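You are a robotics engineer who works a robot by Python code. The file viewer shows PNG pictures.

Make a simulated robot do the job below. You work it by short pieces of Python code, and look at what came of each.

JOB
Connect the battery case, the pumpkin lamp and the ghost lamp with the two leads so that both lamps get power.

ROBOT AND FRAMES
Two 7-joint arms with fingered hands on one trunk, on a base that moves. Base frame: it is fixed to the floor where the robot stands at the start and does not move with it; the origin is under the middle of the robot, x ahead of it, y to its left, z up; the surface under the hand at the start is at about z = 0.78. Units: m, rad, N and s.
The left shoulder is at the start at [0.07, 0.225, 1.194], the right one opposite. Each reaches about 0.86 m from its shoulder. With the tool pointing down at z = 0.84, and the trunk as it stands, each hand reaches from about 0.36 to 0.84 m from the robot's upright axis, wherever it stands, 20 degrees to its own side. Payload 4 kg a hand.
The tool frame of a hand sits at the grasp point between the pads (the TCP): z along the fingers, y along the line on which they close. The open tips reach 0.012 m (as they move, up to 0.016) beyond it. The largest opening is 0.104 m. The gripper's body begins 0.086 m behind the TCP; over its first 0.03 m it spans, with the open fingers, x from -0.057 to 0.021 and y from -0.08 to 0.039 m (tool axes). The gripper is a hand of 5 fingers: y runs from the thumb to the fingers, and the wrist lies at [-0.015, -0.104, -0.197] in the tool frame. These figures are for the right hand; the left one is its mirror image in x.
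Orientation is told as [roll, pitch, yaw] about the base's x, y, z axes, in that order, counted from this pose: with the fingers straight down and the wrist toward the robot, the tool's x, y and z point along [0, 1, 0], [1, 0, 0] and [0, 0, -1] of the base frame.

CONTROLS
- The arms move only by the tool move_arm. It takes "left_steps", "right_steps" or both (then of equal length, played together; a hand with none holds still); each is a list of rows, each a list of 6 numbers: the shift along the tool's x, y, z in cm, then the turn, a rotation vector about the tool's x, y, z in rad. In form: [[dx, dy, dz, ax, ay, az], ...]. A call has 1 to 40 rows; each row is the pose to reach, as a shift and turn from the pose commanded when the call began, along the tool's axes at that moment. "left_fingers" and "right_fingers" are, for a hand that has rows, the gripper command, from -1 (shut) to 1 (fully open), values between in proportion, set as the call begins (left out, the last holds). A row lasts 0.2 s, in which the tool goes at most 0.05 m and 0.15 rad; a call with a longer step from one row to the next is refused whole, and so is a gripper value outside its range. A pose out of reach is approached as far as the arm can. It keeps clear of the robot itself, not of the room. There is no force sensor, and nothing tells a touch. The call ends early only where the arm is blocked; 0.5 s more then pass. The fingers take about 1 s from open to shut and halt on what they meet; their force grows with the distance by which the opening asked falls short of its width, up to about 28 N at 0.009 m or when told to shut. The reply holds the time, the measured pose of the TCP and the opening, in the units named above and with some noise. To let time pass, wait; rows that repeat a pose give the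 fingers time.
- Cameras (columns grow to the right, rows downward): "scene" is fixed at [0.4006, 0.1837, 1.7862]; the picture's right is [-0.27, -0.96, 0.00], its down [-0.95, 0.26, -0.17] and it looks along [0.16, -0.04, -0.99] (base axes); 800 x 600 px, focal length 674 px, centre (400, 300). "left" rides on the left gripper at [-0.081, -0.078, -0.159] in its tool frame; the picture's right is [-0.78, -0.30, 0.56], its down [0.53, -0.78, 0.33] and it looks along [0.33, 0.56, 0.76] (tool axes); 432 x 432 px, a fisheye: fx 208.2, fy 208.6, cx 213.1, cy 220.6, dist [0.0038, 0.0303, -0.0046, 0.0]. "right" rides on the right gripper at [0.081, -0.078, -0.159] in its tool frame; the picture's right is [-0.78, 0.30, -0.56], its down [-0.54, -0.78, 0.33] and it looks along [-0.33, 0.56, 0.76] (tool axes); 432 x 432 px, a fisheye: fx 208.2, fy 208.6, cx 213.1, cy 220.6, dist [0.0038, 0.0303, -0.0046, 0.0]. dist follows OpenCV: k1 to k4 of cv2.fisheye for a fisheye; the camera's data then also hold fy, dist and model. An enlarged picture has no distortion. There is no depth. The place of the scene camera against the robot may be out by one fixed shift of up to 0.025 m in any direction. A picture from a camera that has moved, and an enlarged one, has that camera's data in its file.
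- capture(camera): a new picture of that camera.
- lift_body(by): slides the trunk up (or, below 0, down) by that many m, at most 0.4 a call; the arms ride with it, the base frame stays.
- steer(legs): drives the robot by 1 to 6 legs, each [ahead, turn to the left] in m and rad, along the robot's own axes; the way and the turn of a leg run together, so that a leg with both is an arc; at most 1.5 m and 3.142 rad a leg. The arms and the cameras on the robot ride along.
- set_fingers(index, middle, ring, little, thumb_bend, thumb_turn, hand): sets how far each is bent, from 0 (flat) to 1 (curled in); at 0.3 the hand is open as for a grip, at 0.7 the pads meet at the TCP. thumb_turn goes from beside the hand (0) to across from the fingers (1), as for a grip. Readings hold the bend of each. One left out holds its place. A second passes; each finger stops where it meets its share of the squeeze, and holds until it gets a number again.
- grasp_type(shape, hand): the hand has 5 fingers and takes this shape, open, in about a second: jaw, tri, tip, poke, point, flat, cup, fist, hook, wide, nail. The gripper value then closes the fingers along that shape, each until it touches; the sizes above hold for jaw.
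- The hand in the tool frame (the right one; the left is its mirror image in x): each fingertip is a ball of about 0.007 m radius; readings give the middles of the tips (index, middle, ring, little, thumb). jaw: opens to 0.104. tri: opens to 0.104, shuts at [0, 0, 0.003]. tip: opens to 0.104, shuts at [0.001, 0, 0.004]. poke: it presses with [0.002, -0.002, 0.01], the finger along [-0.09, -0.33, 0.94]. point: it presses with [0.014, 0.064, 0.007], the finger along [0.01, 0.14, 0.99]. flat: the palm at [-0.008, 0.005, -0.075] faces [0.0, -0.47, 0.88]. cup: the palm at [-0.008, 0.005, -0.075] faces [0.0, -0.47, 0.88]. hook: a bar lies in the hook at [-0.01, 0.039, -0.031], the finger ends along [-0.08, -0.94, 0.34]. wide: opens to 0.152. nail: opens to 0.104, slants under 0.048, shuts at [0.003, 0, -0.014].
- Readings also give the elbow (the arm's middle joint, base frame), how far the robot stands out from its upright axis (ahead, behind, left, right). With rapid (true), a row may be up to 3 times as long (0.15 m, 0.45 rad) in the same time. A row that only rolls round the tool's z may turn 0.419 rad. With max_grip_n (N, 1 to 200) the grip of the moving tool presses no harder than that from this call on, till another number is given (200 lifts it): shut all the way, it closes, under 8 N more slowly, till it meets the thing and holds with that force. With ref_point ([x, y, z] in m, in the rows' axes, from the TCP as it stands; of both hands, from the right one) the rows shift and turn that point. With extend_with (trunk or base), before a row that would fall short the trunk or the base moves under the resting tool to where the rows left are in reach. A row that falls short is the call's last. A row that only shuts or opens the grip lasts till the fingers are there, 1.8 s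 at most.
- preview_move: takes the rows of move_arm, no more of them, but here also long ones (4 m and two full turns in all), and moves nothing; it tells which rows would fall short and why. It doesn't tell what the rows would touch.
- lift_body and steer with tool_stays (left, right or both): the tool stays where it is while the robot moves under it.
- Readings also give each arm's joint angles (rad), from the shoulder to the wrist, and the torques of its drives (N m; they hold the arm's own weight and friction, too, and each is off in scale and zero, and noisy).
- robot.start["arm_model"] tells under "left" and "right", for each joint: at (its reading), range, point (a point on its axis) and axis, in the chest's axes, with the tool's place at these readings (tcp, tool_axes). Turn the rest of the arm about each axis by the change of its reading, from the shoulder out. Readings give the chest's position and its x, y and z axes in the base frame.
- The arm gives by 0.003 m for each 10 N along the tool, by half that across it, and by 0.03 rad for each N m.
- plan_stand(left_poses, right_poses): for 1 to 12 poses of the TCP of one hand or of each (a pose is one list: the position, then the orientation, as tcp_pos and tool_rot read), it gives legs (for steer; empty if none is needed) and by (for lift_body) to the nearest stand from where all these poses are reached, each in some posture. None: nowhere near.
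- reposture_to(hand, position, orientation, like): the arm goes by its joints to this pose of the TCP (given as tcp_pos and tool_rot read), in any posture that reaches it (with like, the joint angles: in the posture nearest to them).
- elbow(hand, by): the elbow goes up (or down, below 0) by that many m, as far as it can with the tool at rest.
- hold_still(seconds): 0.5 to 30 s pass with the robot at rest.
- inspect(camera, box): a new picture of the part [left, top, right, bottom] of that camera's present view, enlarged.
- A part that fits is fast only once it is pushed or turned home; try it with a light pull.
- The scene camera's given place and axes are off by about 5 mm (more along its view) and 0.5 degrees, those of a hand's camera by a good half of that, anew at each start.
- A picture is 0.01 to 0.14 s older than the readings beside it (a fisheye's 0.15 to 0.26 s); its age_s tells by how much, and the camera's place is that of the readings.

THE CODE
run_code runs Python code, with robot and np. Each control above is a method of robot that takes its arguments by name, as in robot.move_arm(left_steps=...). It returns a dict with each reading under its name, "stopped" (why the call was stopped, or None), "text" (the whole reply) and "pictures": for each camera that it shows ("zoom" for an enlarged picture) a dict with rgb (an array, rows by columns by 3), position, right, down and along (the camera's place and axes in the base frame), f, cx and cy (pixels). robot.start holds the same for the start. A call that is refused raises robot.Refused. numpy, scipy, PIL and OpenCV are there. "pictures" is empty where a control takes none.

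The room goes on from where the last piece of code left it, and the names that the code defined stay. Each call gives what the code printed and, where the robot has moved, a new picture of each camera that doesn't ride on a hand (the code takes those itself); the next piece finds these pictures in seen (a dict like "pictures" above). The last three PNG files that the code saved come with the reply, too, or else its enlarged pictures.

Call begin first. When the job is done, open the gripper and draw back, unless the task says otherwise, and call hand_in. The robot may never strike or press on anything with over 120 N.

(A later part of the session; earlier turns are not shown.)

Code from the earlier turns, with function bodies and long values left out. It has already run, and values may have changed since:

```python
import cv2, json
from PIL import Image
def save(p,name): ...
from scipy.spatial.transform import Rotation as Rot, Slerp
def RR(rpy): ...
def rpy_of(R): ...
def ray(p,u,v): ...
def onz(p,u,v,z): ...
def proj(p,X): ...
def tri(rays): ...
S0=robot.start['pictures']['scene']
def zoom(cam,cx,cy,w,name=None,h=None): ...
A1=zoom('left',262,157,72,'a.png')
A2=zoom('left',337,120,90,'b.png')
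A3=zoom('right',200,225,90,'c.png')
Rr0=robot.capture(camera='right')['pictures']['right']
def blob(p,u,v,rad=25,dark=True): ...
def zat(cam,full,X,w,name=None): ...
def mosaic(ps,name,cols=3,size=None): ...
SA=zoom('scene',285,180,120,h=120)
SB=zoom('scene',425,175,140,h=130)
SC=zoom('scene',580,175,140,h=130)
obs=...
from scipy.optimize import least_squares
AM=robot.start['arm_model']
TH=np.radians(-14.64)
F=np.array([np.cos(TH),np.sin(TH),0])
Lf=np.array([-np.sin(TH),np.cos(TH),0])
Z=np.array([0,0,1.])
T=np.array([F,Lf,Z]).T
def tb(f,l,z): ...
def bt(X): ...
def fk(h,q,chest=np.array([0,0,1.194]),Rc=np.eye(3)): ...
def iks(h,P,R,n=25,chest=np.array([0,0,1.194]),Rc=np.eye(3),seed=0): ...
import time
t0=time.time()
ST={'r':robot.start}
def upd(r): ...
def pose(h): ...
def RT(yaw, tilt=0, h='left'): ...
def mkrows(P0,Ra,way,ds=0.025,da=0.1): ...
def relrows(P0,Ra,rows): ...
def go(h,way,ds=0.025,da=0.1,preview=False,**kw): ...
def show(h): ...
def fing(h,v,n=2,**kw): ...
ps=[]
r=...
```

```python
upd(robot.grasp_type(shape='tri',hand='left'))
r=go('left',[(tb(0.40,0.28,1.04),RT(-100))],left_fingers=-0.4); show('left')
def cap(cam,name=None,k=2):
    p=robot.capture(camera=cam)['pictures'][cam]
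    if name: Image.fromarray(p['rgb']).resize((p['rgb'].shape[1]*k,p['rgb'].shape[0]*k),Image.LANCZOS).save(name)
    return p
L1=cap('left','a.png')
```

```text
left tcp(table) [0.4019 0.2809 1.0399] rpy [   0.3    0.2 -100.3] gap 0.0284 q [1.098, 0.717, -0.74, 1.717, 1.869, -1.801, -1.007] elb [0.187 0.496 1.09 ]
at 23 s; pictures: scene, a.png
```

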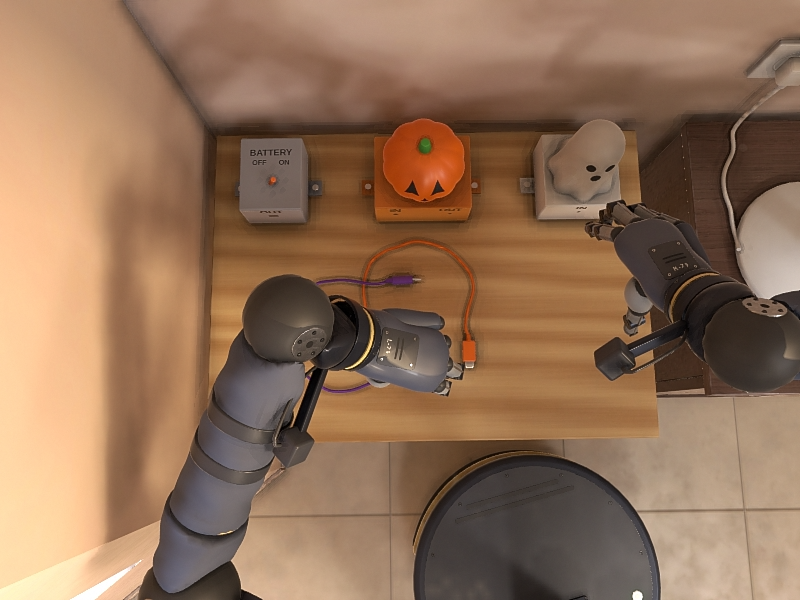

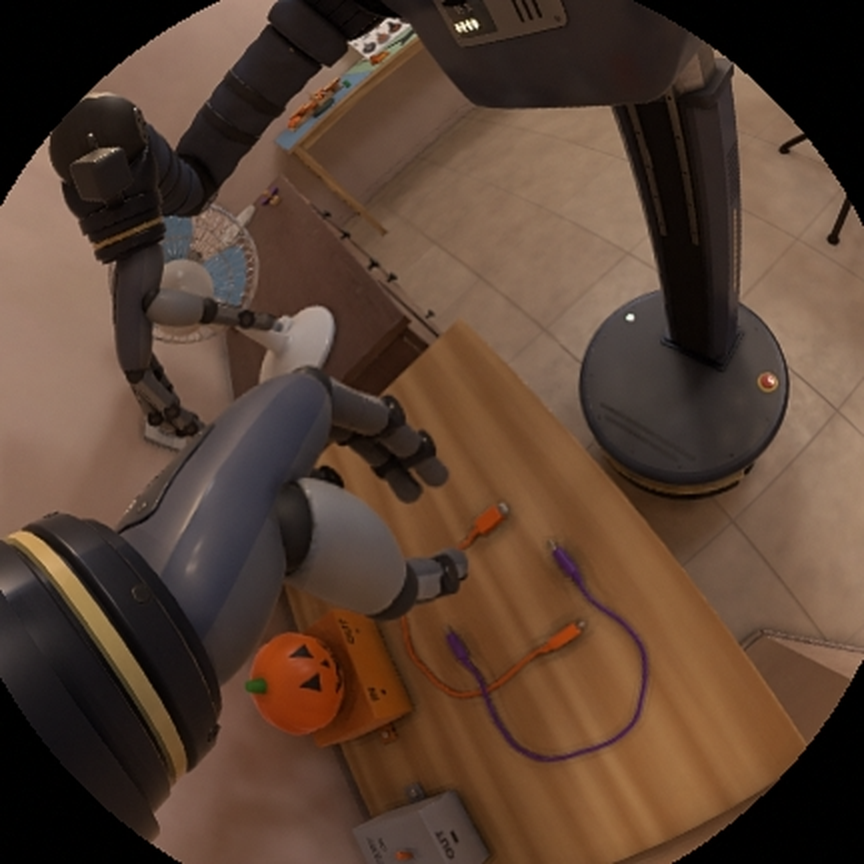

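```python
X,e=tri([ray(L1,297/2,348/2),ray(Rr0,535/2,682/2)]); print('fan base',bt(X),e)
X,e=tri([ray(L1,195/2,272/2),ray(Rr0,690/2,750/2)]); print('fan head?',bt(X),e)
for uv in [(195,272),(200,205),(258,265),(195,342),(135,270)]:
    o,d=ray(L1,uv[0]/2,uv[1]/2); o=bt(o); d=bt(d)
    print(uv,[ (o+d*(l-o[1])/d[1]).round(3) for l in (-0.3,-0.4)])
def stand(f,l,hd,z=1.194): 
    return dict(chest=tb(f,l,z),Rc=Rot.from_euler('z',TH+np.radians(hd)).as_matrix())
for st in [(0.0,0,0,1.194),(0.0,-0.05,0,1.15),(0,0,-10,1.15)]:
    print('stand',st)
    for h,yaw,tilt,p in [('left',90,10,(0.61,0.46,0.84)),('left',90,10,(0.61,0.02,0.84)),('left',-90,10,(0.435,0.327,0.79))]:
        o=iks(h,tb(*p),RT(yaw,tilt),n=10,**stand(*st))
        print(h,yaw,p,len(o))
        for m,q,P in o[:2]: print('   ',round(m,2),q.round(2),'elb',bt(P[3]).round(2),'wr',bt(P[5]).round(2))
```

```text
fan base [ 0.5704 -0.2975  0.8271] [0.007135534792765362, 0.007135534792765413]
fan head? [ 0.498  -0.1895  1.0925] [0.012468793482541202, 0.012468793482541169]
(195, 272) [array([ 0.545, -0.3  ,  1.067]), array([ 0.577, -0.4  ,  1.047])]
(200, 205) [array([ 0.454, -0.3  ,  1.125]), array([ 0.472, -0.4  ,  1.114])]
(258, 265) [array([ 0.478, -0.3  ,  0.988]), array([ 0.499, -0.4  ,  0.957])]
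(195, 342) [array([ 0.652, -0.3  ,  0.995]), array([ 0.7  , -0.4  ,  0.965])]
(135, 270) [array([ 0.594, -0.3  ,  1.151]), array([ 0.632, -0.4  ,  1.144])]
stand (0.0, 0, 0, 1.194)
left 90 (0.61, 0.46, 0.84) 7
    0.41 [ 1.14  0.87 -1.38  1.3  -2.45  1.53 -0.99] elb [0.28 0.46 1.1 ] wr [0.56 0.36 1.03]
    0.2 [ 1.7   0.74 -2.36  1.3  -1.96  1.18 -0.74] elb [0.32 0.44 1.21] wr [0.56 0.36 1.03]
left 90 (0.61, 0.02, 0.84) 3
    0.24 [ 1.35 -0.15 -1.78  0.82 -2.08  1.77 -0.49] elb [0.38 0.16 1.12] wr [ 0.56 -0.08  1.03]
    0.15 [ 1.25 -0.14 -1.56  0.82 -2.34  1.86 -0.56] elb [0.38 0.16 1.09] wr [ 0.56 -0.08  1.03]
left -90 (0.435, 0.327, 0.79) 4
    0.61 [ 0.6   1.01 -0.82  1.43  1.81 -1.39 -1.36] elb [0.19 0.5  1.05] wr [0.48 0.43 0.98]
    0.19 [ 1.58 -0.09  2.3   1.43 -1.67 -1.52 -2.82] elb [0.4  0.21 1.18] wr [0.48 0.43 0.98]
stand (0.0, -0.05, 0, 1.15)
left 90 (0.61, 0.46, 0.84) 7
    0.56 [ 1.35  0.96 -1.6   1.28 -2.3   1.45 -1.06] elb [0.27 0.43 1.11] wr [0.56 0.36 1.03]
    0.39 [ 1.12  0.94 -1.22  1.28 -2.48  1.55 -1.16] elb [0.26 0.43 1.07] wr [0.56 0.36 1.03]
left 90 (0.61, 0.02, 0.84) 5
    0.29 [ 1.55  0.01 -1.97  1.09 -1.83  1.72 -0.41] elb [0.4  0.16 1.14] wr [ 0.56 -0.08  1.03]
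    0.03 [ 1.28  0.05 -1.48  1.09 -2.35  1.98 -0.56] elb [0.39 0.17 1.06] wr [ 0.56 -0.08  1.03]
left -90 (0.435, 0.327, 0.79) 4
    0.23 [ 0.41  0.88 -0.26  1.4   1.57 -1.78 -1.37] elb [0.17 0.43 0.96] wr [0.48 0.43 0.98]
    0.14 [1.76 0.12 2.43 1.4  1.18 1.44 0.36] elb [0.39 0.23 1.2 ] wr [0.48 0.43 0.98]
stand (0, 0, -10, 1.15)
left 90 (0.61, 0.46, 0.84) 8
    0.44 [ 1.16  1.2  -1.38  1.52 -2.35  1.57 -0.94] elb [0.29 0.48 1.1 ] wr [0.56 0.36 1.03]
    0.29 [ 1.76 -0.11  2.21  1.52  0.86  0.36 -2.24] elb [0.43 0.13 1.2 ] wr [0.56 0.36 1.03]
left 90 (0.61, 0.02, 0.84) 5
    0.29 [ 1.61  0.12 -2.04  1.19 -1.71  1.72 -0.27] elb [0.44 0.17 1.15] wr [ 0.56 -0.08  1.03]
    0.06 [ 1.39  0.18 -1.65  1.19 -2.08  1.95 -0.35] elb [0.43 0.19 1.09] wr [ 0.56 -0.08  1.03]
left -90 (0.435, 0.327, 0.79) 6
    0.78 [ 0.39  1.38 -0.74  1.63  2.07 -1.22 -1.39] elb [0.2  0.52 1.09] wr [0.48 0.43 0.98]
    0.6 [ 0.06  1.21 -0.23  1.63 -1.27  1.41  1.84] elb [0.19 0.51 1.03] wr [0.48 0.43 0.98]
at 23 s; pictures: none, as the robot has not moved
```

```python
Z1=zoom('left',105,135,130,'a.png')
r=go('left',[(tb(0.33,0.22,1.0),RT(-60))]); show('left')
L2=cap('left','b.png')
```

```text
left tcp(table) [0.3303 0.2191 1.0004] rpy [ -0.2   0.1 -59.7] gap 0.0285 q [0.845, 0.946, -0.709, 2.325, 1.506, -1.368, -0.119] elb [0.102 0.53  1.069]
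at 25 s; pictures: scene, a.png, b.png
```

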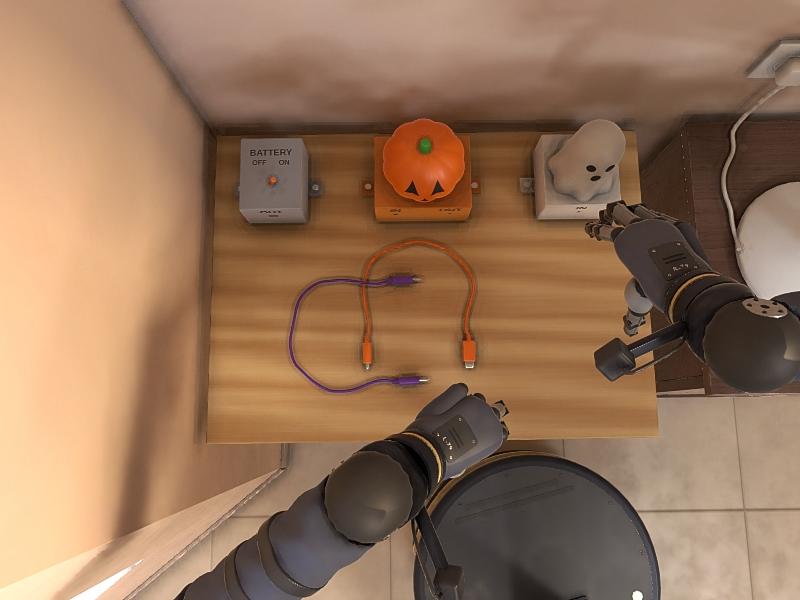

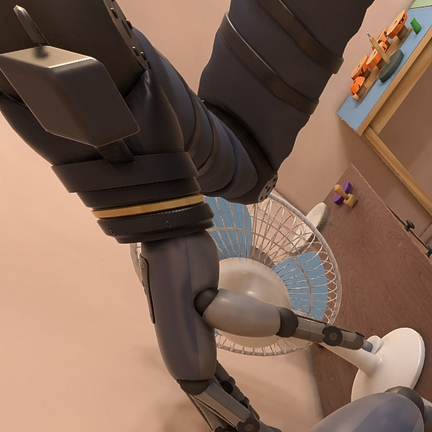

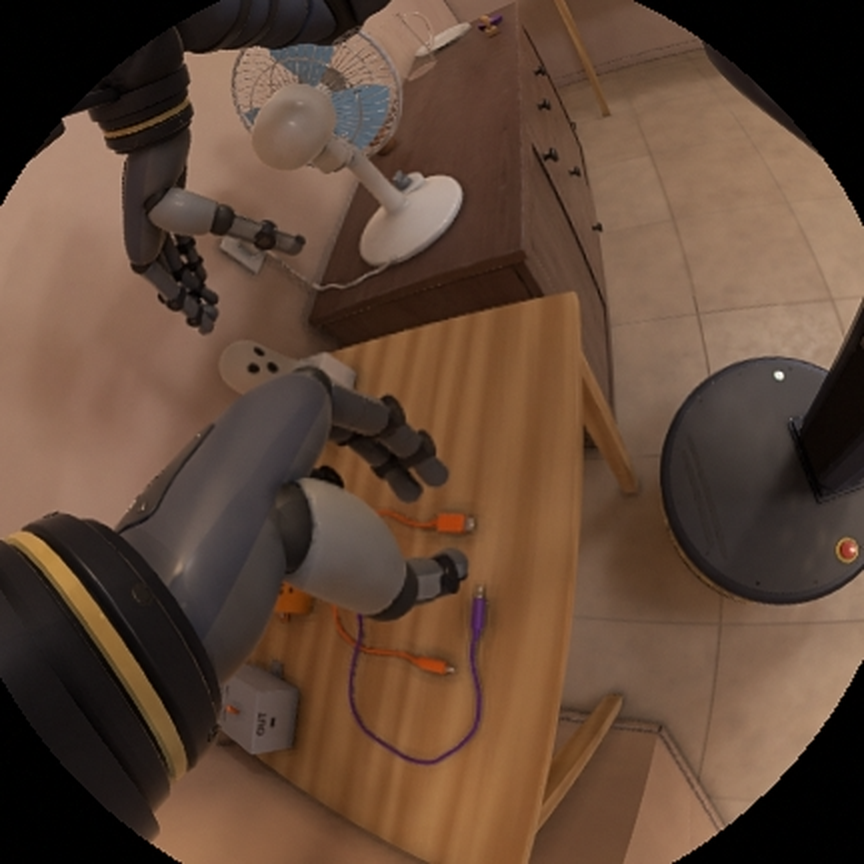

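```python
for uv in [(783,151),(833,241)]: print('chair leg',onz(L1,uv[0]/2,uv[1]/2,0))
print('table legs',bt(onz(L2,630/2,490/2,0)),bt(onz(L2,615/2,697/2,0)),'corner',bt(onz(L2,661/2,729/2,0)),bt(onz(L1,760/2,633/2,0)))
X,e=tri([ray(L1,183/2,290/2),ray(L2,292/2,125/2)]); print('motor',bt(X),e)
X,e=tri([ray(L1,297/2,348/2),ray(L2,412/2,220/2)]); print('fanbase',bt(X),e)
X,e=tri([ray(L1,461/2,321/2),ray(L2,577/2,292/2)]); print('table corner',bt(X),e)
r=go('left',[(tb(0.36,0.26,1.05),RT(-90)@Rot.from_euler('y',-35,degrees=True).as_matrix())],preview=True); print(r['text'])
```

```text
chair leg [-1.2808 -0.0881  0.    ]
chair leg [-0.8447  0.2071  0.    ]
table legs [ 0.3655 -0.0353  0.    ] [0.3609 0.5254 0.    ] corner [0.2275 0.5977 0.    ] [0.2391 0.5944 0.    ]
motor [ 0.5501 -0.2134  1.0801] [0.0029511935866851245, 0.002951193586685217]
fanbase [ 0.5498 -0.2601  0.8423] [0.004670371491391503, 0.004670371491391531]
table corner [ 0.3196 -0.0911  0.7692] [7.860425887294436e-05, 7.860425887286716e-05]
every row is in reach
left fingertips at the last pose, as now bent (base frame): [[0.399, 0.141, 1.051], [0.412, 0.138, 1.042], [0.465, 0.154, 1.08], [0.478, 0.152, 1.08], [0.417, 0.183, 1.047]]
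at 25 s; pictures: scene
```

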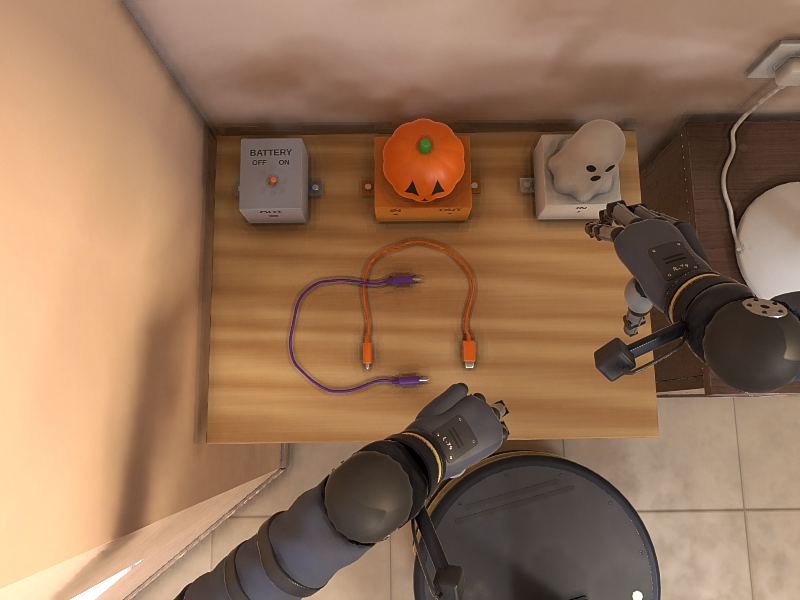

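```python
r=upd(robot.steer(legs=[[-0.2,0]])); print(r['robot x, y, heading']); show('left'); show('right')
upd(robot.grasp_type(shape='fist',hand='right'))
P,R=pose('right')
r=go('right',[(P+np.array([-0.10,-0.03,0.0]),R)]); show('right')
r=upd(robot.elbow(hand='right',by=-0.12)); show('right'); print(r['stands out'])
```

```text
[-0.2015, 0.0042, 0.001]
left tcp(table) [0.1353 0.168  1.0009] rpy [ -0.2  -0.1 -60. ] gap 0.0285 q [0.846, 0.944, -0.709, 2.325, 1.506, -1.368, -0.12] elb [-0.092  0.476  1.067]
right tcp(table) [0.3084 0.0045 1.0554] rpy [ 0.1  0.1 14.7] gap 0.1036 q [1.431, 0.559, -1.213, 2.086, -2.196, 1.778, -1.803] elb [ 0.25  -0.33   1.155]
right tcp(table) [ 0.2192 -0.0519  1.0562] rpy [ 0.2 -0.1 14.7] gap 0.096 q [1.618, 0.712, -1.353, 2.449, -2.009, 1.784, -1.503] elb [ 0.238 -0.377  1.207]
right tcp(table) [ 0.22   -0.0521  1.0558] rpy [ 0.1  0.  14.7] gap 0.096 q [1.344, 0.628, -1.068, 2.443, -2.108, 2.004, -1.628] elb [ 0.24  -0.356  1.135]
[0.444, 0.27, 0.561, 0.48]
at 32 s; pictures: scene
```

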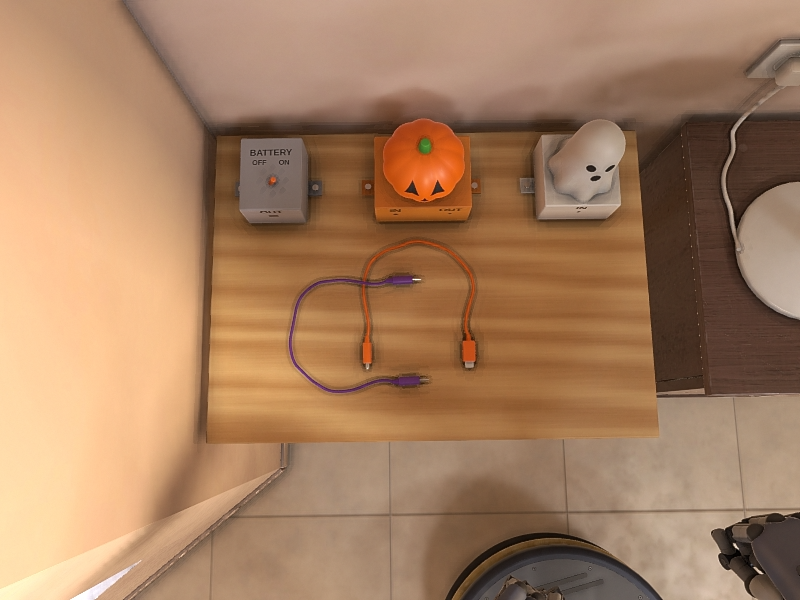

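```python
def chest():
    r=ST['r']; return dict(chest=np.array(r['chest position']),Rc=np.array(r['chest axes']).T)
print(chest())
def hand_spheres(h,P,R):
    s=1 if h=='right' else -1
    loc=[((0.081,-0.078,-0.159),0.032),((0.05,-0.085,-0.165),0.02),((-0.015,-0.104,-0.197),0.055),((-0.015,-0.06,-0.14),0.047),((-0.017,-0.02,-0.09),0.042),((-0.017,0.015,-0.055),0.04),((0,0.02,-0.015),0.016),((0,-0.025,-0.015),0.016),((0,-0.035,-0.05),0.02)]
    return [(P+R@(np.array(c)*[s,1,1]),r) for c,r in loc]
def arm_spheres(h,q,**ch):
    P,R,J=fk(h,q,**ch); out=hand_spheres(h,P,R)
    for a,b,r in [(J[1],J[3],0.058),(J[3],J[5],0.052)]:
        for t in np.linspace(0,1,6): out.append((a+(b-a)*t,r))
    return out
def boxd(p,lo,hi):
    d=np.maximum(np.array(lo)-p,p-np.array(hi)); return np.linalg.norm(np.maximum(d,0))+min(d.max(),0)
def segd(p,a,b):
    a=np.array(a);b=np.array(b);t=np.clip((p-a)@(b-a)/((b-a)@(b-a)),0,1); return np.linalg.norm(p-a-t*(b-a))
def envd(p):
    p=bt(p)
    return dict(table=boxd(p,(0.305,-0.1,0.72),(0.8,0.58,0.78)),back=0.79-p[0],lwall=boxd(p,(0.22,0.575,0),(1,1,3)),
      bat=boxd(p,(0.635,0.42,0.78),(0.75,0.52,0.885)),pbox=boxd(p,(0.635,0.18,0.78),(0.755,0.33,0.85)),pump=np.linalg.norm(p-[0.695,0.252,0.895])-0.06,
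      gbox=boxd(p,(0.635,-0.04,0.78),(0.755,0.085,0.86)),ghost=segd(p,(0.695,0.02,0.86),(0.695,0.02,0.945))-0.045,
      cab=boxd(p,(0.35,-1.2,0),(0.8,-0.12,0.83)),fanb=boxd(p,(0.45,-0.38,0.8),(0.66,-0.16,0.86)),pole=segd(p,(0.55,-0.27,0.85),(0.55,-0.24,1.05))-0.03,
      motor=segd(p,(0.55,-0.21,1.08),(0.55,-0.3,1.08))-0.06,guard=boxd(p,(0.41,-0.44,0.93),(0.70,-0.30,1.23)))
def clear(sp):
    best=(9,None)
    for k,(c,r) in enumerate(sp):
        for n,d in envd(c).items():
            if d-r<best[0]: best=(round(d-r,3),n,k)
    return best
def mutual(a,b): return round(min(np.linalg.norm(c-d)-r-s for c,r in a for d,s in b),3)
G=stand(0,-0.05,0,1.17)
for yaw,pitch in [(30,-45),(45,-45),(45,-30),(20,-55)]:
    R=RR([0,np.radians(pitch),TH+np.radians(yaw)])
    o=iks('right',tb(0.40,-0.04,1.0),R,n=14,**G)
    print(yaw,pitch)
    for m,q,P in o[:4]: print('   ',round(m,2),q.round(2),'elb',bt(P[3]).round(2),'wr',bt(P[5]).round(2),clear(arm_spheres('right',q,**G)))
```

```text
{'chest': array([-0.2008,  0.0003,  1.19  ]), 'Rc': array([[ 1.    ,  0.0001,  0.0005],
       [-0.0001,  1.    ,  0.0001],
       [-0.0005, -0.0001,  1.    ]])}
30 -45
45 -45
45 -30
20 -55
    0.01 [ 0.29  0.45 -1.19  2.5  -0.85 -1.19  0.98] elb [ 0.16 -0.4   0.88] wr [ 0.2  -0.13  1.03] (np.float64(0.131), 'motor', 5)
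    0.01 [ 0.17  0.4  -1.1   2.5  -0.84 -1.09  0.89] elb [ 0.13 -0.39  0.87] wr [ 0.2  -0.13  1.03] (np.float64(0.131), 'motor', 5)
    0.01 [ 0.58  0.51 -1.45  2.5  -0.83 -1.4   1.18] elb [ 0.24 -0.42  0.92] wr [ 0.2  -0.13  1.03] (np.float64(0.09), 'cab', 14)
    0.01 [-0.63 -0.39 -0.57  2.5   0.12 -0.52 -0.71] elb [-0.09 -0.14  0.92] wr [ 0.2  -0.13  1.03] (np.float64(0.131), 'motor', 5)
at 32 s; pictures: none, as the robot has not moved
```

```python
def rodr(a,t):
    K=np.array([[0,-a[2],a[1]],[a[2],0,-a[0]],[-a[1],a[0],0]]); return np.eye(3)+np.sin(t)*K+(1-np.cos(t))*K@K
AMn={h:dict(ax=[np.array(a)/np.linalg.norm(a) for a in AM[h]['axis']],pt=np.array(AM[h]['point']),at=np.array(AM[h]['at']),tcp=np.array(AM[h]['tcp']),Rt=Rot.from_matrix(np.array(AM[h]['tool_axes']).T).as_matrix(),rg=np.array(AM[h]['range'])) for h in AM}
def fk(h,q,chest=np.array([0,0,1.194]),Rc=np.eye(3)):
    m=AMn[h]; R=np.eye(3); t=np.zeros(3); pts=np.zeros((7,3))
    for i in range(7):
        p=m['pt'][i]; pts[i]=R@p+t
        Ri=rodr(m['ax'][i],q[i]-m['at'][i]); t=t+R@(p-Ri@p); R=R@Ri
    return Rc@(R@m['tcp']+t)+chest,Rc@R@m['Rt'],pts@Rc.T+chest
HL=np.array([(0.081,-0.078,-0.159,0.032),(0.05,-0.085,-0.165,0.02),(-0.015,-0.104,-0.197,0.055),(-0.015,-0.06,-0.14,0.047),(-0.017,-0.02,-0.09,0.042),(-0.017,0.015,-0.055,0.04),(0,0.02,-0.015,0.014),(0,-0.025,-0.015,0.014),(0,-0.035,-0.05,0.02)])
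def hsp(h,P,R):
    s=1 if h=='right' else -1
    return np.c_[P+(HL[:,:3]*[s,1,1])@R.T,HL[:,3]]
tt=np.linspace(0,1,6)[:,None]
def asp(h,q,**ch):
    P,R,J=fk(h,q,**ch)
    return np.r_[hsp(h,P,R),np.c_[J[1]+(J[3]-J[1])*tt,np.full(6,0.058)],np.c_[J[3]+(J[5]-J[3])*tt,np.full(6,0.052)]],P,R
ENVB=dict(table=((0.305,-0.1,0.72),(0.8,0.58,0.78),0),back=((0.79,-2,0),(2,2,3),0),lwall=((0.22,0.575,0),(1,1,3),0),
  bat=((0.635,0.42,0.78),(0.75,0.52,0.885),0),pbox=((0.635,0.18,0.78),(0.755,0.33,0.85),0),pump=((0.695,0.252,0.895),(0.695,0.252,0.895),0.06),
  gbox=((0.635,-0.04,0.78),(0.755,0.085,0.86),0),ghost=((0.695,0.02,0.86),(0.695,0.02,0.945),0.045),cab=((0.35,-1.2,0),(0.8,-0.12,0.83),0),fanb=((0.45,-0.38,0.8),(0.66,-0.16,0.86),0),
  pole=((0.55,-0.27,0.85),(0.55,-0.24,1.05),0.03),motor=((0.55,-0.3,1.08),(0.55,-0.21,1.08),0.06),guard=((0.41,-0.44,0.93),(0.70,-0.30,1.23),0))
def envD(sp):
    p=sp[:,:3]@T; lo=np.array([v[0] for v in ENVB.values()]);hi=np.array([v[1] for v in ENVB.values()]);rr=np.array([v[2] for v in ENVB.values()])
    d=np.maximum(lo[None]-p[:,None],p[:,None]-hi[None])
    return np.linalg.norm(np.maximum(d,0),axis=2)+np.minimum(d.max(2),0)-rr[None]-sp[:,3:4]
def clear(sp):
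    D=envD(sp); i,j=np.unravel_index(D.argmin(),D.shape); return round(float(D[i,j]),3),list(ENVB)[j],int(i)
def mutD(a,b): return np.linalg.norm(a[:,None,:3]-b[None,:,:3],axis=2)-a[:,3:4]-b[None,:,3]
CAM={'right':(np.array([0.081,-0.078,-0.159]),np.array([[-0.78,0.30,-0.56],[-0.54,-0.78,0.33],[-0.33,0.56,0.76]]).T),
     'left':(np.array([-0.081,-0.078,-0.159]),np.array([[-0.78,-0.30,0.56],[0.53,-0.78,0.33],[0.33,0.56,0.76]]).T)}
def losD(c,X,sp):
    d=X-c; t=np.clip((sp[:,:3]-c)@d/(d@d),0,1); return np.linalg.norm(sp[:,:3]-c-t[:,None]*d,axis=1)-sp[:,3]
def plancam(X,cdes,other,ch,q0=None,n=8,h='right',seed=0,wq=0.01,marg=0.035):
    rg=AMn[h]['rg']; rng=np.random.default_rng(seed); out=[]
    trunk=np.array([np.r_[ch['chest']+[0,0,dz],r] for dz,r in [(0,0.14),(-0.15,0.13),(-0.3,0.09)]])
    def res(q):
        sp,P,R=asp(h,q,**ch); c=P+R@CAM[h][0]; v=(R@CAM[h][1]).T@(X-c); v/=np.linalg.norm(v)
        off=np.arccos(v[2])
        own=losD(c+0.05*(X-c)/np.linalg.norm(X-c),X,sp[2:9]).min()
        return np.r_[(c-cdes)*5,max(0,off-0.6)*1.0,max(0,0.015-own)*20,np.maximum(0,marg-envD(sp).min(1))*20,np.maximum(0,marg-mutD(sp,other).min(1))*20 if other is not None else 0,
            np.maximum(0,0.02-mutD(sp[np.r_[0:9,14:21]],trunk).min(1))*20,np.maximum(0,0.3-np.minimum(q-rg[:,0],rg[:,1]-q))*1.0,(q-q0)*wq if q0 is not None else 0]
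    for k in range(n):
        qs=q0 if (k==0 and q0 is not None) else rg[:,0]+(0.15+0.7*rng.random(7))*(rg[:,1]-rg[:,0])
        s=least_squares(res,np.clip(qs,rg[:,0]+1e-3,rg[:,1]-1e-3),bounds=(rg[:,0],rg[:,1]),max_nfev=60); out.append((s.cost,s.x))
    out.sort(key=lambda a:a[0]); return out
def desc(q,X,other,ch,h='right'):
    sp,P,R=asp(h,q,**ch); c=P+R@CAM[h][0]; v=(R@CAM[h][1]).T@(X-c); v/=np.linalg.norm(v)
    print('   q',q.round(2),'cam',bt(c).round(3),'tcp',bt(P).round(2),'wr',bt(sp[2,:3]).round(2),'elb',bt(sp[14,:3]).round(2),'v',v.round(2),clear(sp),'mut',None if other is None else mutD(sp,other).min().round(3),'los',None if other is None else losD(c,X,other).min().round(3))
SK=dict(bat=tb(0.64,0.468,0.84),pin=tb(0.64,0.292,0.825),pout=tb(0.64,0.21,0.825),gin=tb(0.64,0.018,0.835))
G=stand(0,-0.05,0,1.17); QL={}
t0=time.time()
for k,X in SK.items():
    o=iks('left',X-0.036*F,RT(90,10),n=10,**G); o=[a for a in o if a[1][4]<0 and a[1][2]<0]; QL[k]=o[0][1]
    other=asp('left',QL[k],**G)[0]; print(k,QL[k].round(2),clear(other))
    d=np.array([-0.55,-0.8,0.3]); d/=np.linalg.norm(d)
    for c,q in plancam(X,X+T@d*0.24,other,G,n=8)[:3]: print(round(c,4),end=''); desc(q,X,other,G)
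print(time.time()-t0)
```

```text
bat [ 1.37  0.97 -1.7   1.27 -2.27  1.38 -1.02] (0.018, 'bat', 5)
0.1303   q [ 0.95 -0.4  -1.57  0.84  1.84 -0.27  1.97] cam [0.504 0.206 0.937] tcp [0.43 0.38 0.89] wr [0.41 0.16 0.93] elb [ 0.31 -0.13  1.  ] v [-0.49 -0.46  0.74] (0.035, 'table', 5) mut 0.098 los 0.009
0.1303   q [ 0.95 -0.4  -1.57  0.84 -1.3   0.27 -1.18] cam [0.504 0.206 0.937] tcp [0.43 0.38 0.89] wr [0.41 0.16 0.93] elb [ 0.31 -0.13  1.  ] v [-0.49 -0.46  0.74] (0.035, 'table', 5) mut 0.098 los 0.009
0.1373   q [ 1.12 -0.3  -1.57  0.94  2.22  0.68 -1.87] cam [0.461 0.215 0.922] tcp [0.64 0.25 0.99] wr [0.46 0.13 0.98] elb [ 0.35 -0.16  1.03] v [-0.67 -0.35  0.65] (0.032, 'pump', 7) mut 0.033 los 0.003
pin [ 1.4   0.7  -1.78  1.43 -2.22  1.61 -0.67] (0.02, 'pbox', 6)
0.0012   q [ 0.93 -0.14 -1.6   1.16 -0.24 -0.12 -1.92] cam [0.51  0.097 0.897] tcp [0.49 0.29 0.89] wr [0.41 0.08 0.91] elb [ 0.33 -0.21  0.97] v [-0.41 -0.4   0.82] (0.035, 'table', 5) mut 0.035 los 0.004
0.0012   q [ 0.92 -0.14 -1.59  1.16 -0.27 -0.11 -1.91] cam [0.51  0.097 0.897] tcp [0.49 0.29 0.89] wr [0.41 0.08 0.9 ] elb [ 0.33 -0.21  0.97] v [-0.41 -0.41  0.82] (0.035, 'table', 5) mut 0.035 los 0.004
0.0013   q [ 0.85 -0.14 -1.48  1.18 -2.56  0.16  0.32] cam [0.511 0.097 0.897] tcp [0.49 0.29 0.89] wr [0.41 0.08 0.91] elb [ 0.32 -0.21  0.96] v [-0.45 -0.37  0.81] (0.035, 'table', 5) mut 0.035 los 0.005
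pout [ 1.62  0.45 -2.15  1.41 -1.93  1.5  -0.45] (0.02, 'pbox', 6)
0.0   q [ 0.85  0.09 -1.53  1.39 -0.55 -0.11 -1.79] cam [0.51  0.02  0.896] tcp [0.49 0.21 0.9 ] wr [0.4  0.01 0.89] elb [ 0.32 -0.29  0.95] v [-0.34 -0.46  0.82] (0.035, 'table', 5) mut 0.035 los 0.004
0.0   q [ 0.85  0.09 -1.53  1.39 -0.55 -0.11 -1.79] cam [0.51  0.02  0.896] tcp [0.49 0.21 0.9 ] wr [0.4  0.01 0.89] elb [ 0.32 -0.29  0.95] v [-0.34 -0.46  0.82] (0.035, 'table', 5) mut 0.035 los 0.004
0.0001   q [ 0.85  0.09 -1.53  1.39 -0.73 -0.11 -1.63] cam [0.509 0.02  0.896] tcp [0.49 0.21 0.9 ] wr [0.4  0.01 0.89] elb [ 0.32 -0.29  0.95] v [-0.33 -0.46  0.82] (0.035, 'cab', 18) mut 0.035 los 0.004
gin [ 1.56 -0.03 -2.08  1.08 -1.76  1.64 -0.37] (0.02, 'gbox', 7)
0.0202   q [ 0.63  0.65 -1.23  1.93 -2.05  0.07 -0.2 ] cam [ 0.482 -0.176  0.923] tcp [0.48 0.02 0.95] wr [ 0.38 -0.18  0.93] elb [ 0.24 -0.46  0.95] v [-0.34 -0.53  0.78] (0.031, 'pole', 0) mut 0.041 los 0.0
0.0539   q [ 0.07  0.32 -0.46  2.02 -1.69  0.74 -0.77] cam [ 0.466 -0.201  0.922] tcp [ 0.46 -0.01  0.97] wr [ 0.36 -0.21  0.94] elb [ 0.11 -0.37  0.86] v [-0.41 -0.54  0.74] (0.03, 'pole', 0) mut 0.036 los 0.001
0.0545   q [ 0.21  0.41 -0.53  2.06 -1.85  0.88 -0.14] cam [ 0.464 -0.204  0.923] tcp [ 0.47 -0.01  0.95] wr [ 0.38 -0.21  0.98] elb [ 0.15 -0.4   0.87] v [-0.61 -0.27  0.75] (0.031, 'fanb', 0) mut 0.037 los 0.001
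21.372750282287598
at 32 s; pictures: none, as the robot has not moved
```

```python
r=go('left',[(np.array([0.24,0.27,1.05]),RR([0,0,0]))]); show('left')
qd=np.array([0.75,0.5,-1.3,1.9,-0.55,-0.35,-1.8])
P,R,J=fk('right',qd,**G); print(bt(P),bt(J[3]),bt(J[5]),clear(asp('right',qd,**G)[0]))
P,R,J=fk('right',qd,**chest()); print(P,rpy_of(R))
qs=np.array(ST['r']['right_joint angles'])
lsp=asp('left',np.array(ST['r']['left_joint angles']),**chest())[0]
for t in np.linspace(0,1,9):
    sp,p,_=asp('right',qs+(qd-qs)*t,**chest()); print(bt(p).round(2),clear(sp),mutD(sp,lsp).min().round(3))
```

```text
left tcp(table) [0.1629 0.3206 1.0517] rpy [-0.1  0.1 14.9] gap 0.0285 q [0.915, 1.18, -0.586, 2.37, 1.101, -1.644, 0.951] elb [-0.145  0.504  1.123]
[0.5241 0.045  0.9964] [ 0.2774 -0.4164  0.9551] [ 0.3819 -0.1239  0.9606] (0.039, 'guard', 17)
[0.3229 0.0953 1.0163] [3.0597 0.9245 0.866 ]
[ 0.22 -0.05  1.06] (0.113, 'guard', 14) 0.153
[ 0.16 -0.    1.02] (0.116, 'guard', 14) 0.138
[0.1  0.04 1.02] (0.121, 'guard', 14) 0.128
[0.06 0.08 1.04] (0.128, 'guard', 14) 0.124
[0.05 0.12 1.08] (0.136, 'guard', 14) 0.122
[0.08 0.15 1.12] (0.146, 'guard', 14) 0.084
[0.14 0.17 1.12] (0.158, 'guard', 14) 0.071
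[0.22 0.18 1.09] (0.171, 'guard', 14) 0.113
[0.29 0.17 1.02] (0.155, 'table', 5) 0.165
at 35 s; pictures: scene
```

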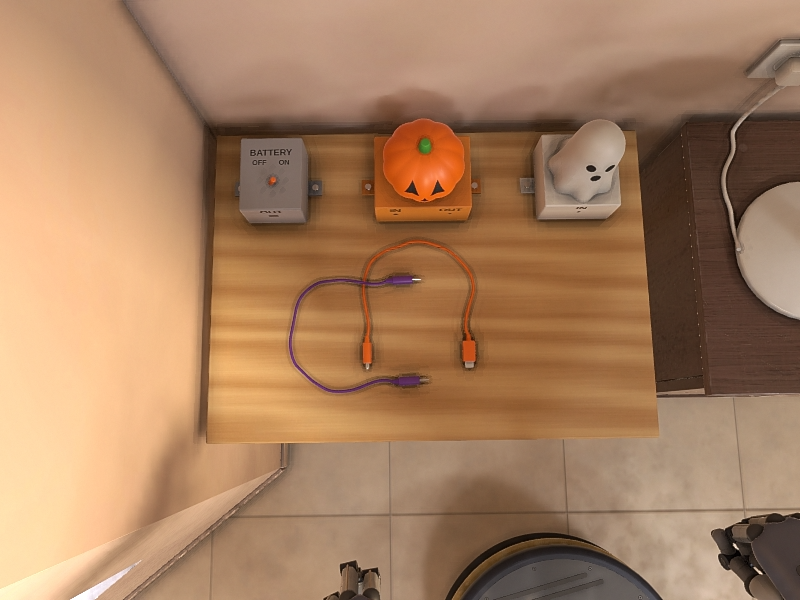

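```python
qd=np.array([0.45,0.45,-1.1,2.1,-0.7,-0.35,-1.7])
P,R,J=fk('right',qd,**G); print(bt(P),bt(J[3]),bt(J[5]),clear(asp('right',qd,**G)[0]))
def repo(h,q):
    P,R,J=fk(h,q,**chest())
    return upd(robot.reposture_to(hand=h,position=list(map(float,P)),orientation=list(map(float,rpy_of(R))),like=list(map(float,q))))
r=repo('right',qd); show('right'); print(r['text'][:200])
r=upd(robot.steer(legs=[[0,float(TH-ST['r']['robot x, y, heading'][2])]])); print(r['robot x, y, heading'], bt(r['robot x, y, heading'][:2]+[0]))
show('left');show('right')
def cur(h): return asp(h,np.array(ST['r'][h+'_joint angles']),**chest())[0]
for h in ['left','right']:
    s=cur(h).copy(); s[:,:3]+=0.195*F; print(h,clear(s))
```

```text
[0.4631 0.0337 1.0418] [ 0.2106 -0.4026  0.8995] [ 0.3163 -0.1192  0.9703] (0.077, 'fanb', 0)
Traceback (most recent call last):
  File "code16", line 7, in <module>
    r=repo('right',qd); show('right'); print(r['text'][:200])
  File "code16", line 6, in repo
    return upd(robot.reposture_to(hand=h,position=list(map(float,P)),orientation=list(map(float,rpy_of(R))),like=list(map(float,q))))
               ~~~~~~~~~~~~~~~~~~^^^^^^^^^^^^^^^^^^^^^^^^^^^^^^^^^^^^^^^^^^^^^^^^^^^^^^^^^^^^^^^^^^^^^^^^^^^^^^^^^^^^^^^^^^^^^^^^^^^
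Refused: it found no way there; nothing moved
at 35 s; pictures: scene
```

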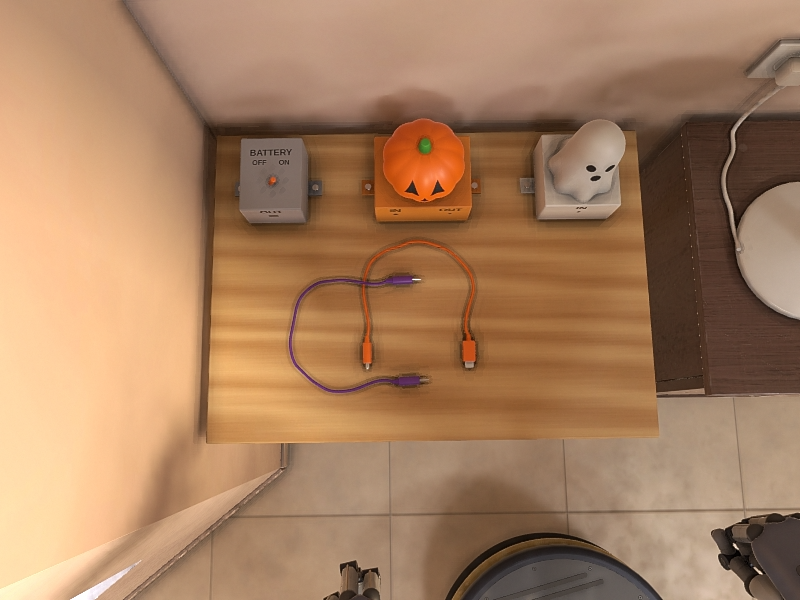

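```python
def qnow(h): return np.array(ST['r'][h+'_joint angles'])
def cur(h): return asp(h,qnow(h),**chest())[0]
qs=qnow('right'); lsp=cur('left')
for t in np.linspace(0,1,9):
    sp,p,_=asp('right',qs+(qd-qs)*t,**chest()); print(bt(p).round(2),clear(sp),mutD(sp,lsp).min().round(3))
for t in [0.25,0.5,0.75,1]:
    try:
        r=repo('right',qs+(qd-qs)*t); show('right')
    except robot.Refused as e: print(t,e)
```

```text
[ 0.22 -0.05  1.06] (0.113, 'guard', 14) 0.153
[0.15 0.   1.02] (0.119, 'guard', 14) 0.14
[0.08 0.04 1.02] (0.128, 'guard', 14) 0.134
[0.03 0.08 1.05] (0.14, 'guard', 14) 0.134
[0.01 0.11 1.1 ] (0.157, 'guard', 14) 0.122
[0.04 0.13 1.14] (0.176, 'guard', 14) 0.085
[0.09 0.15 1.16] (0.18, 'cab', 14) 0.052
[0.17 0.15 1.13] (0.191, 'cab', 14) 0.088
[0.23 0.15 1.06] (0.179, 'cab', 0) 0.145
right tcp(table) [0.0847 0.0446 1.0193] rpy [36.2 24.7 42.5] gap 0.096 q [1.119, 0.585, -1.084, 2.358, -1.763, 1.412, -1.648] elb [ 0.223 -0.345  1.075]
right tcp(table) [0.0135 0.1083 1.1003] rpy [91.1 30.2 68.9] gap 0.096 q [1.234, 0.632, -1.436, 2.267, -1.157, 0.527, -1.824] elb [ 0.23  -0.357  1.107]
0.75 it found no way there; nothing moved
1 it found no way there; nothing moved
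at 38 s; pictures: scene
```

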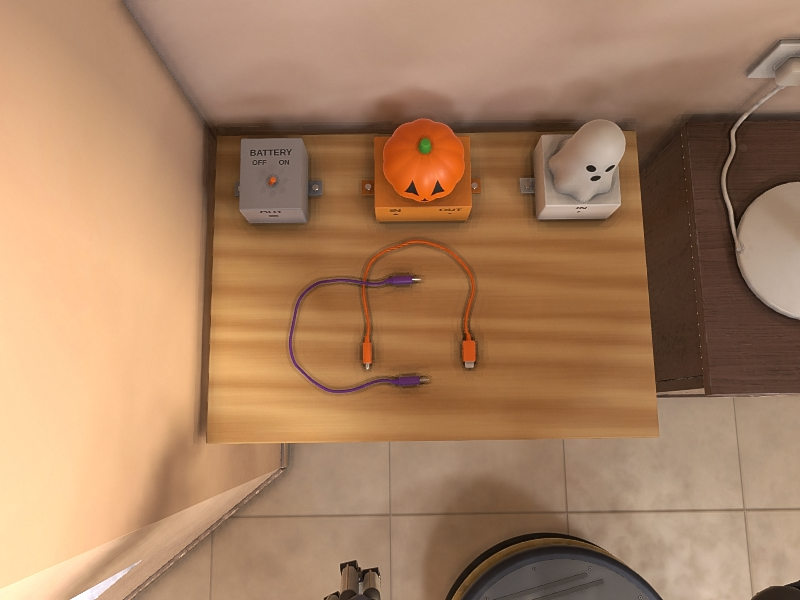

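```python
P,R,J=fk('right',qd,**chest())
P=P+np.array([0,-0.05,0])
r=go('right',[(P,R)],preview=True); print(r['text'])
r=go('right',[(P,R)]); show('right')
r=upd(robot.elbow(hand='right',by=-0.15)); show('right'); print(r['text'][:300])
```

```text
every row is in reach
right fingertips at the last pose, as now bent (base frame): [[0.235, -0.002, 1.024], [0.223, 0.006, 1.029], [0.207, 0.011, 1.029], [0.195, 0.016, 1.029], [0.274, 0.023, 1.035]]
right tcp(table) [0.245  0.0978 1.0622] rpy [-165.1   41.5   78.4] gap 0.096 q [0.318, 0.559, -0.939, 2.171, -0.569, -0.227, -1.815] elb [ 0.067 -0.384  0.924]
right tcp(table) [0.2455 0.0969 1.0637] rpy [-165.1   41.5   78.4] gap 0.096 q [0.175, 0.449, -0.766, 2.173, 0.208, -0.194, -2.691] elb [ 0.027 -0.363  0.899]
clock: 43.5
left_tcp_pos: [0.2399, 0.2706, 1.0516]
left_tool_rot: [0.0, 0.003, 0.001]
left_finger_gap: 0.0285
left_shape: tri
left_bend: [0.58, 0.58, 0.95, 0.96, 0.59, 1.0]
left_fingertips: [[-0.0076, 0.0218, 0.004], [0.0069, 0.0223, 0.0036], [0.025, -0.0067, -0.0543], [0.0359, -0.008, -0.0615], [0.
at 43 s; pictures: scene
```

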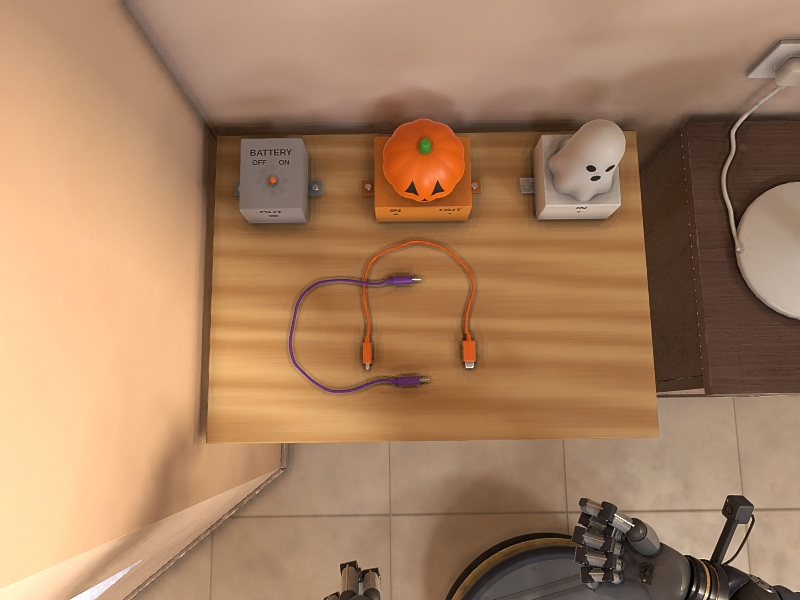

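```python
r=upd(robot.elbow(hand='right',by=0.04)); show('right')
r=upd(robot.steer(legs=[[0,float(TH-ST['r']['robot x, y, heading'][2])]])); print(r['robot x, y, heading'], bt(r['robot x, y, heading'][:2]+[0]))
cl=[]
for h in ['left','right']:
    s=cur(h).copy(); s[:,:3]+=0.2*F; cl.append(clear(s)[0]); print(h,clear(s))
if min(cl)>0.04:
    r=upd(robot.steer(legs=[[0.2,0]])); print(r['robot x, y, heading'], bt(r['robot x, y, heading'][:2]+[0]))
show('left');show('right')
R1=cap('right','a.png'); L3=cap('left','b.png')
```

```text
right tcp(table) [0.2458 0.0968 1.0637] rpy [-165.2   41.3   78.2] gap 0.096 q [0.361, 0.585, -0.988, 2.173, -0.698, -0.255, -1.662] elb [ 0.08  -0.385  0.934]
[-0.1983, 0.001, -0.251] [-0.1921 -0.0492  0.    ]
left (0.046, 'lwall', 14)
right (0.066, 'motor', 0)
[-0.0048, -0.048, -0.254] [ 0.0075 -0.0477  0.    ]
left tcp(table) [0.4433 0.2196 1.0518] rpy [0.  0.1 0.1] gap 0.0285 q [0.906, 1.183, -0.59, 2.372, 1.094, -1.637, 0.949] elb [0.193 0.478 1.122]
right tcp(table) [ 0.4684 -0.0183  1.0636] rpy [-165.3   41.4   63.7] gap 0.096 q [0.36, 0.585, -0.984, 2.171, -0.695, -0.251, -1.663] elb [ 0.188 -0.445  0.928]
at 49 s; pictures: scene, a.png, b.png
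```

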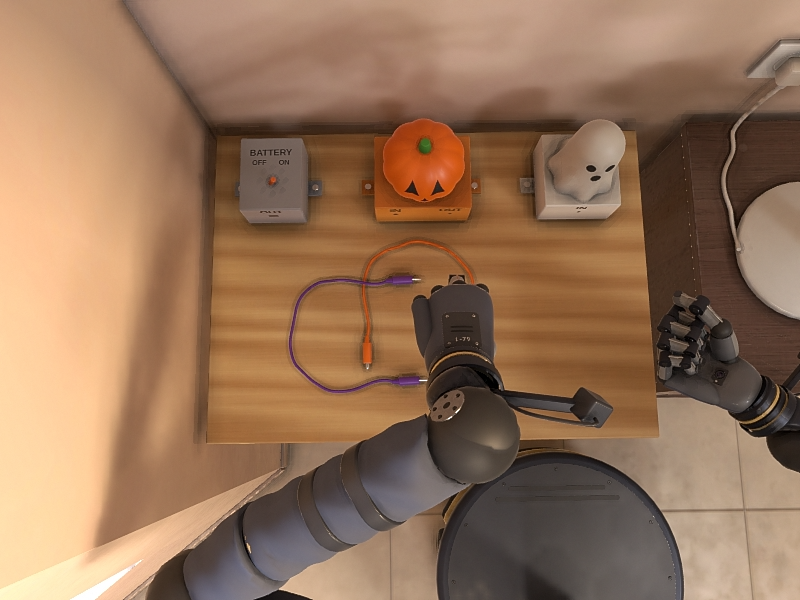

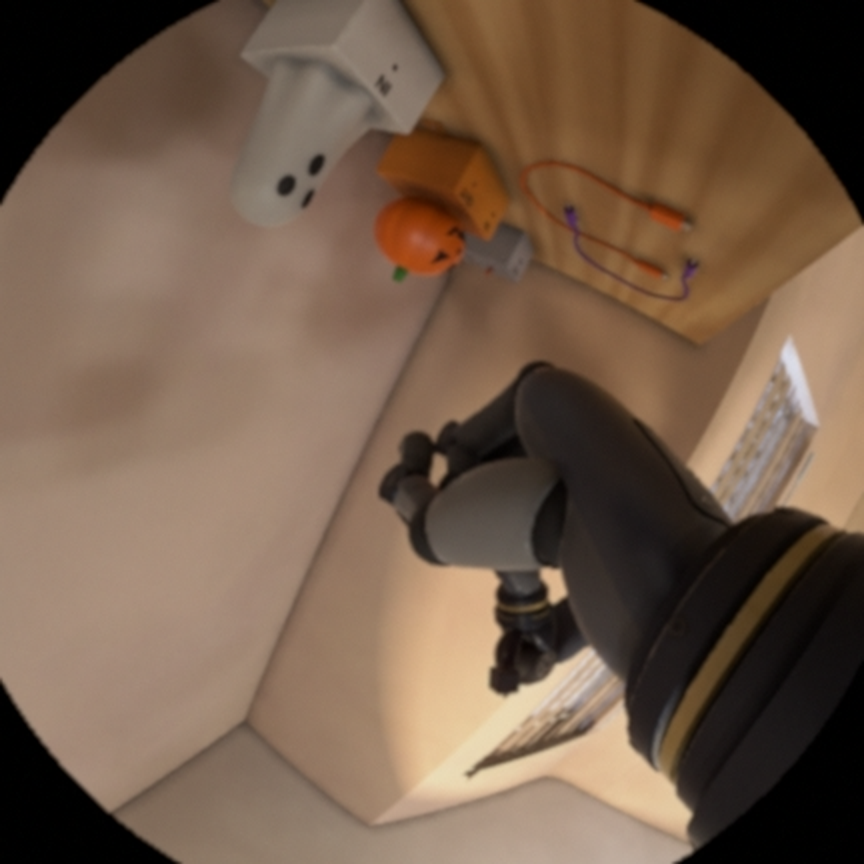

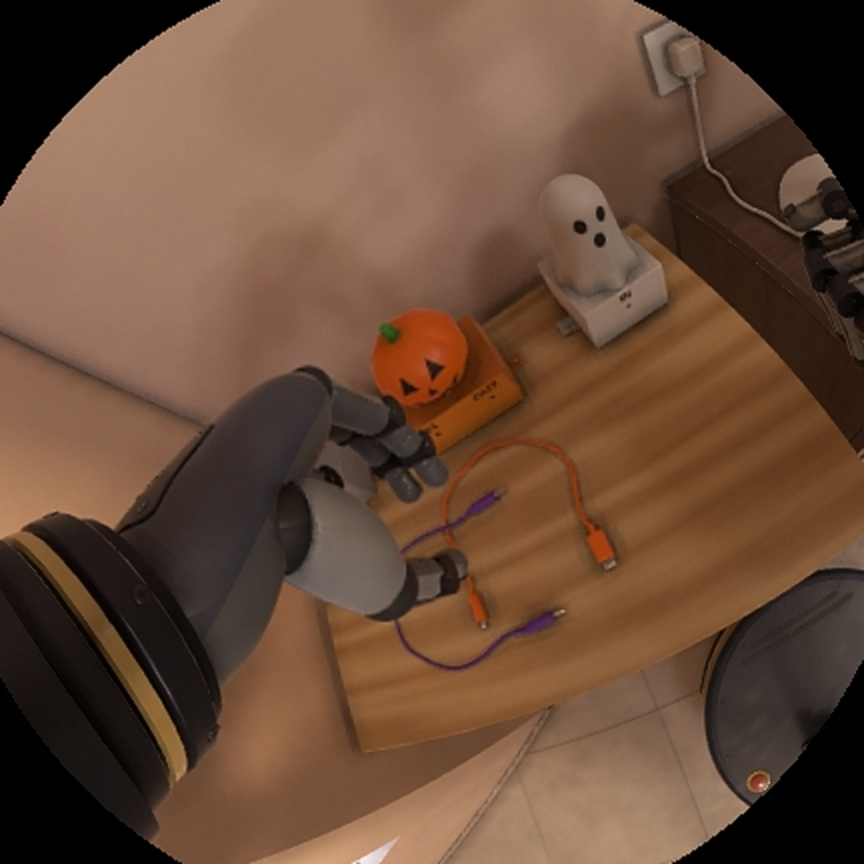

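```python
def RP(yaw,pitch=0,tilt=0):
    return Rot.from_euler('z',TH+np.radians(yaw)).as_matrix()@RR([0,np.radians(pitch),0])@Rot.from_rotvec([0,-np.radians(tilt),0]).as_matrix()
def hclear(h,way,other=True):
    P0,Ra=pose(h); o=cur('left' if h=='right' else 'right'); b=(9,);m=9
    for P,R in mkrows(P0,Ra,way):
        sp=hsp(h,P,R); c=clear(sp)
        if c[0]<b[0]: b=c
        m=min(m,mutD(sp,o).min())
    return b,round(m,3)
def sgo(h,way,mc=0.015,mm=0.015,**kw):
    b,m=hclear(h,way)
    if b[0]<mc or m<mm: raise Exception('clearance %s %s'%(b,m))
    return go(h,way,**kw)
VIEWS=[]
def inview(p,X,m=38):
    u,v=proj(p,X); return m<u<432-m and m<v<432-m and np.hypot(u-213,v-220)<195
def survey(cam,LM,w=72):
    full=cap(cam); P,R=pose(cam) if cam!='scene' else (None,None); V=dict(cam=cam,full=full,P=P,R=R,z={})
    for k,X in LM.items():
        if cam=='scene': V['z'][k]=zat(cam,full,X,132)
        elif inview(full,X): V['z'][k]=zat(cam,full,X,w)
    VIEWS.append(V); return V
sgo('left',[(tb(0.53,0.40,0.88),RP(10,-25))]); show('left')
V=survey('left',SK); a=list(V['z'].values())+[V['full']]; print(V['z'].keys()); mosaic(a,'a.png')
sgo('left',[(tb(0.54,0.20,0.87),RP(10,-25))]); show('left')
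V=survey('left',SK); a=list(V['z'].values())+[V['full']]; print(V['z'].keys()); mosaic(a,'b.png')
```

```text
left tcp(table) [0.5324 0.4007 0.8788] rpy [  0.  -24.8   9.8] gap 0.0285 q [0.243, 1.461, -0.759, 1.946, -0.059, -0.599, 1.625] elb [0.102 0.501 1.149]
dict_keys(['bat', 'pin', 'pout'])
left tcp(table) [0.5402 0.2008 0.8705] rpy [ -0.1 -25.3  10.1] gap 0.0285 q [0.424, 0.93, -0.894, 2.136, -0.143, -1.204, 1.333] elb [0.172 0.428 1.009]
dict_keys(['bat', 'pin', 'pout', 'gin'])
at 54 s; pictures: scene, a.png, b.png
```

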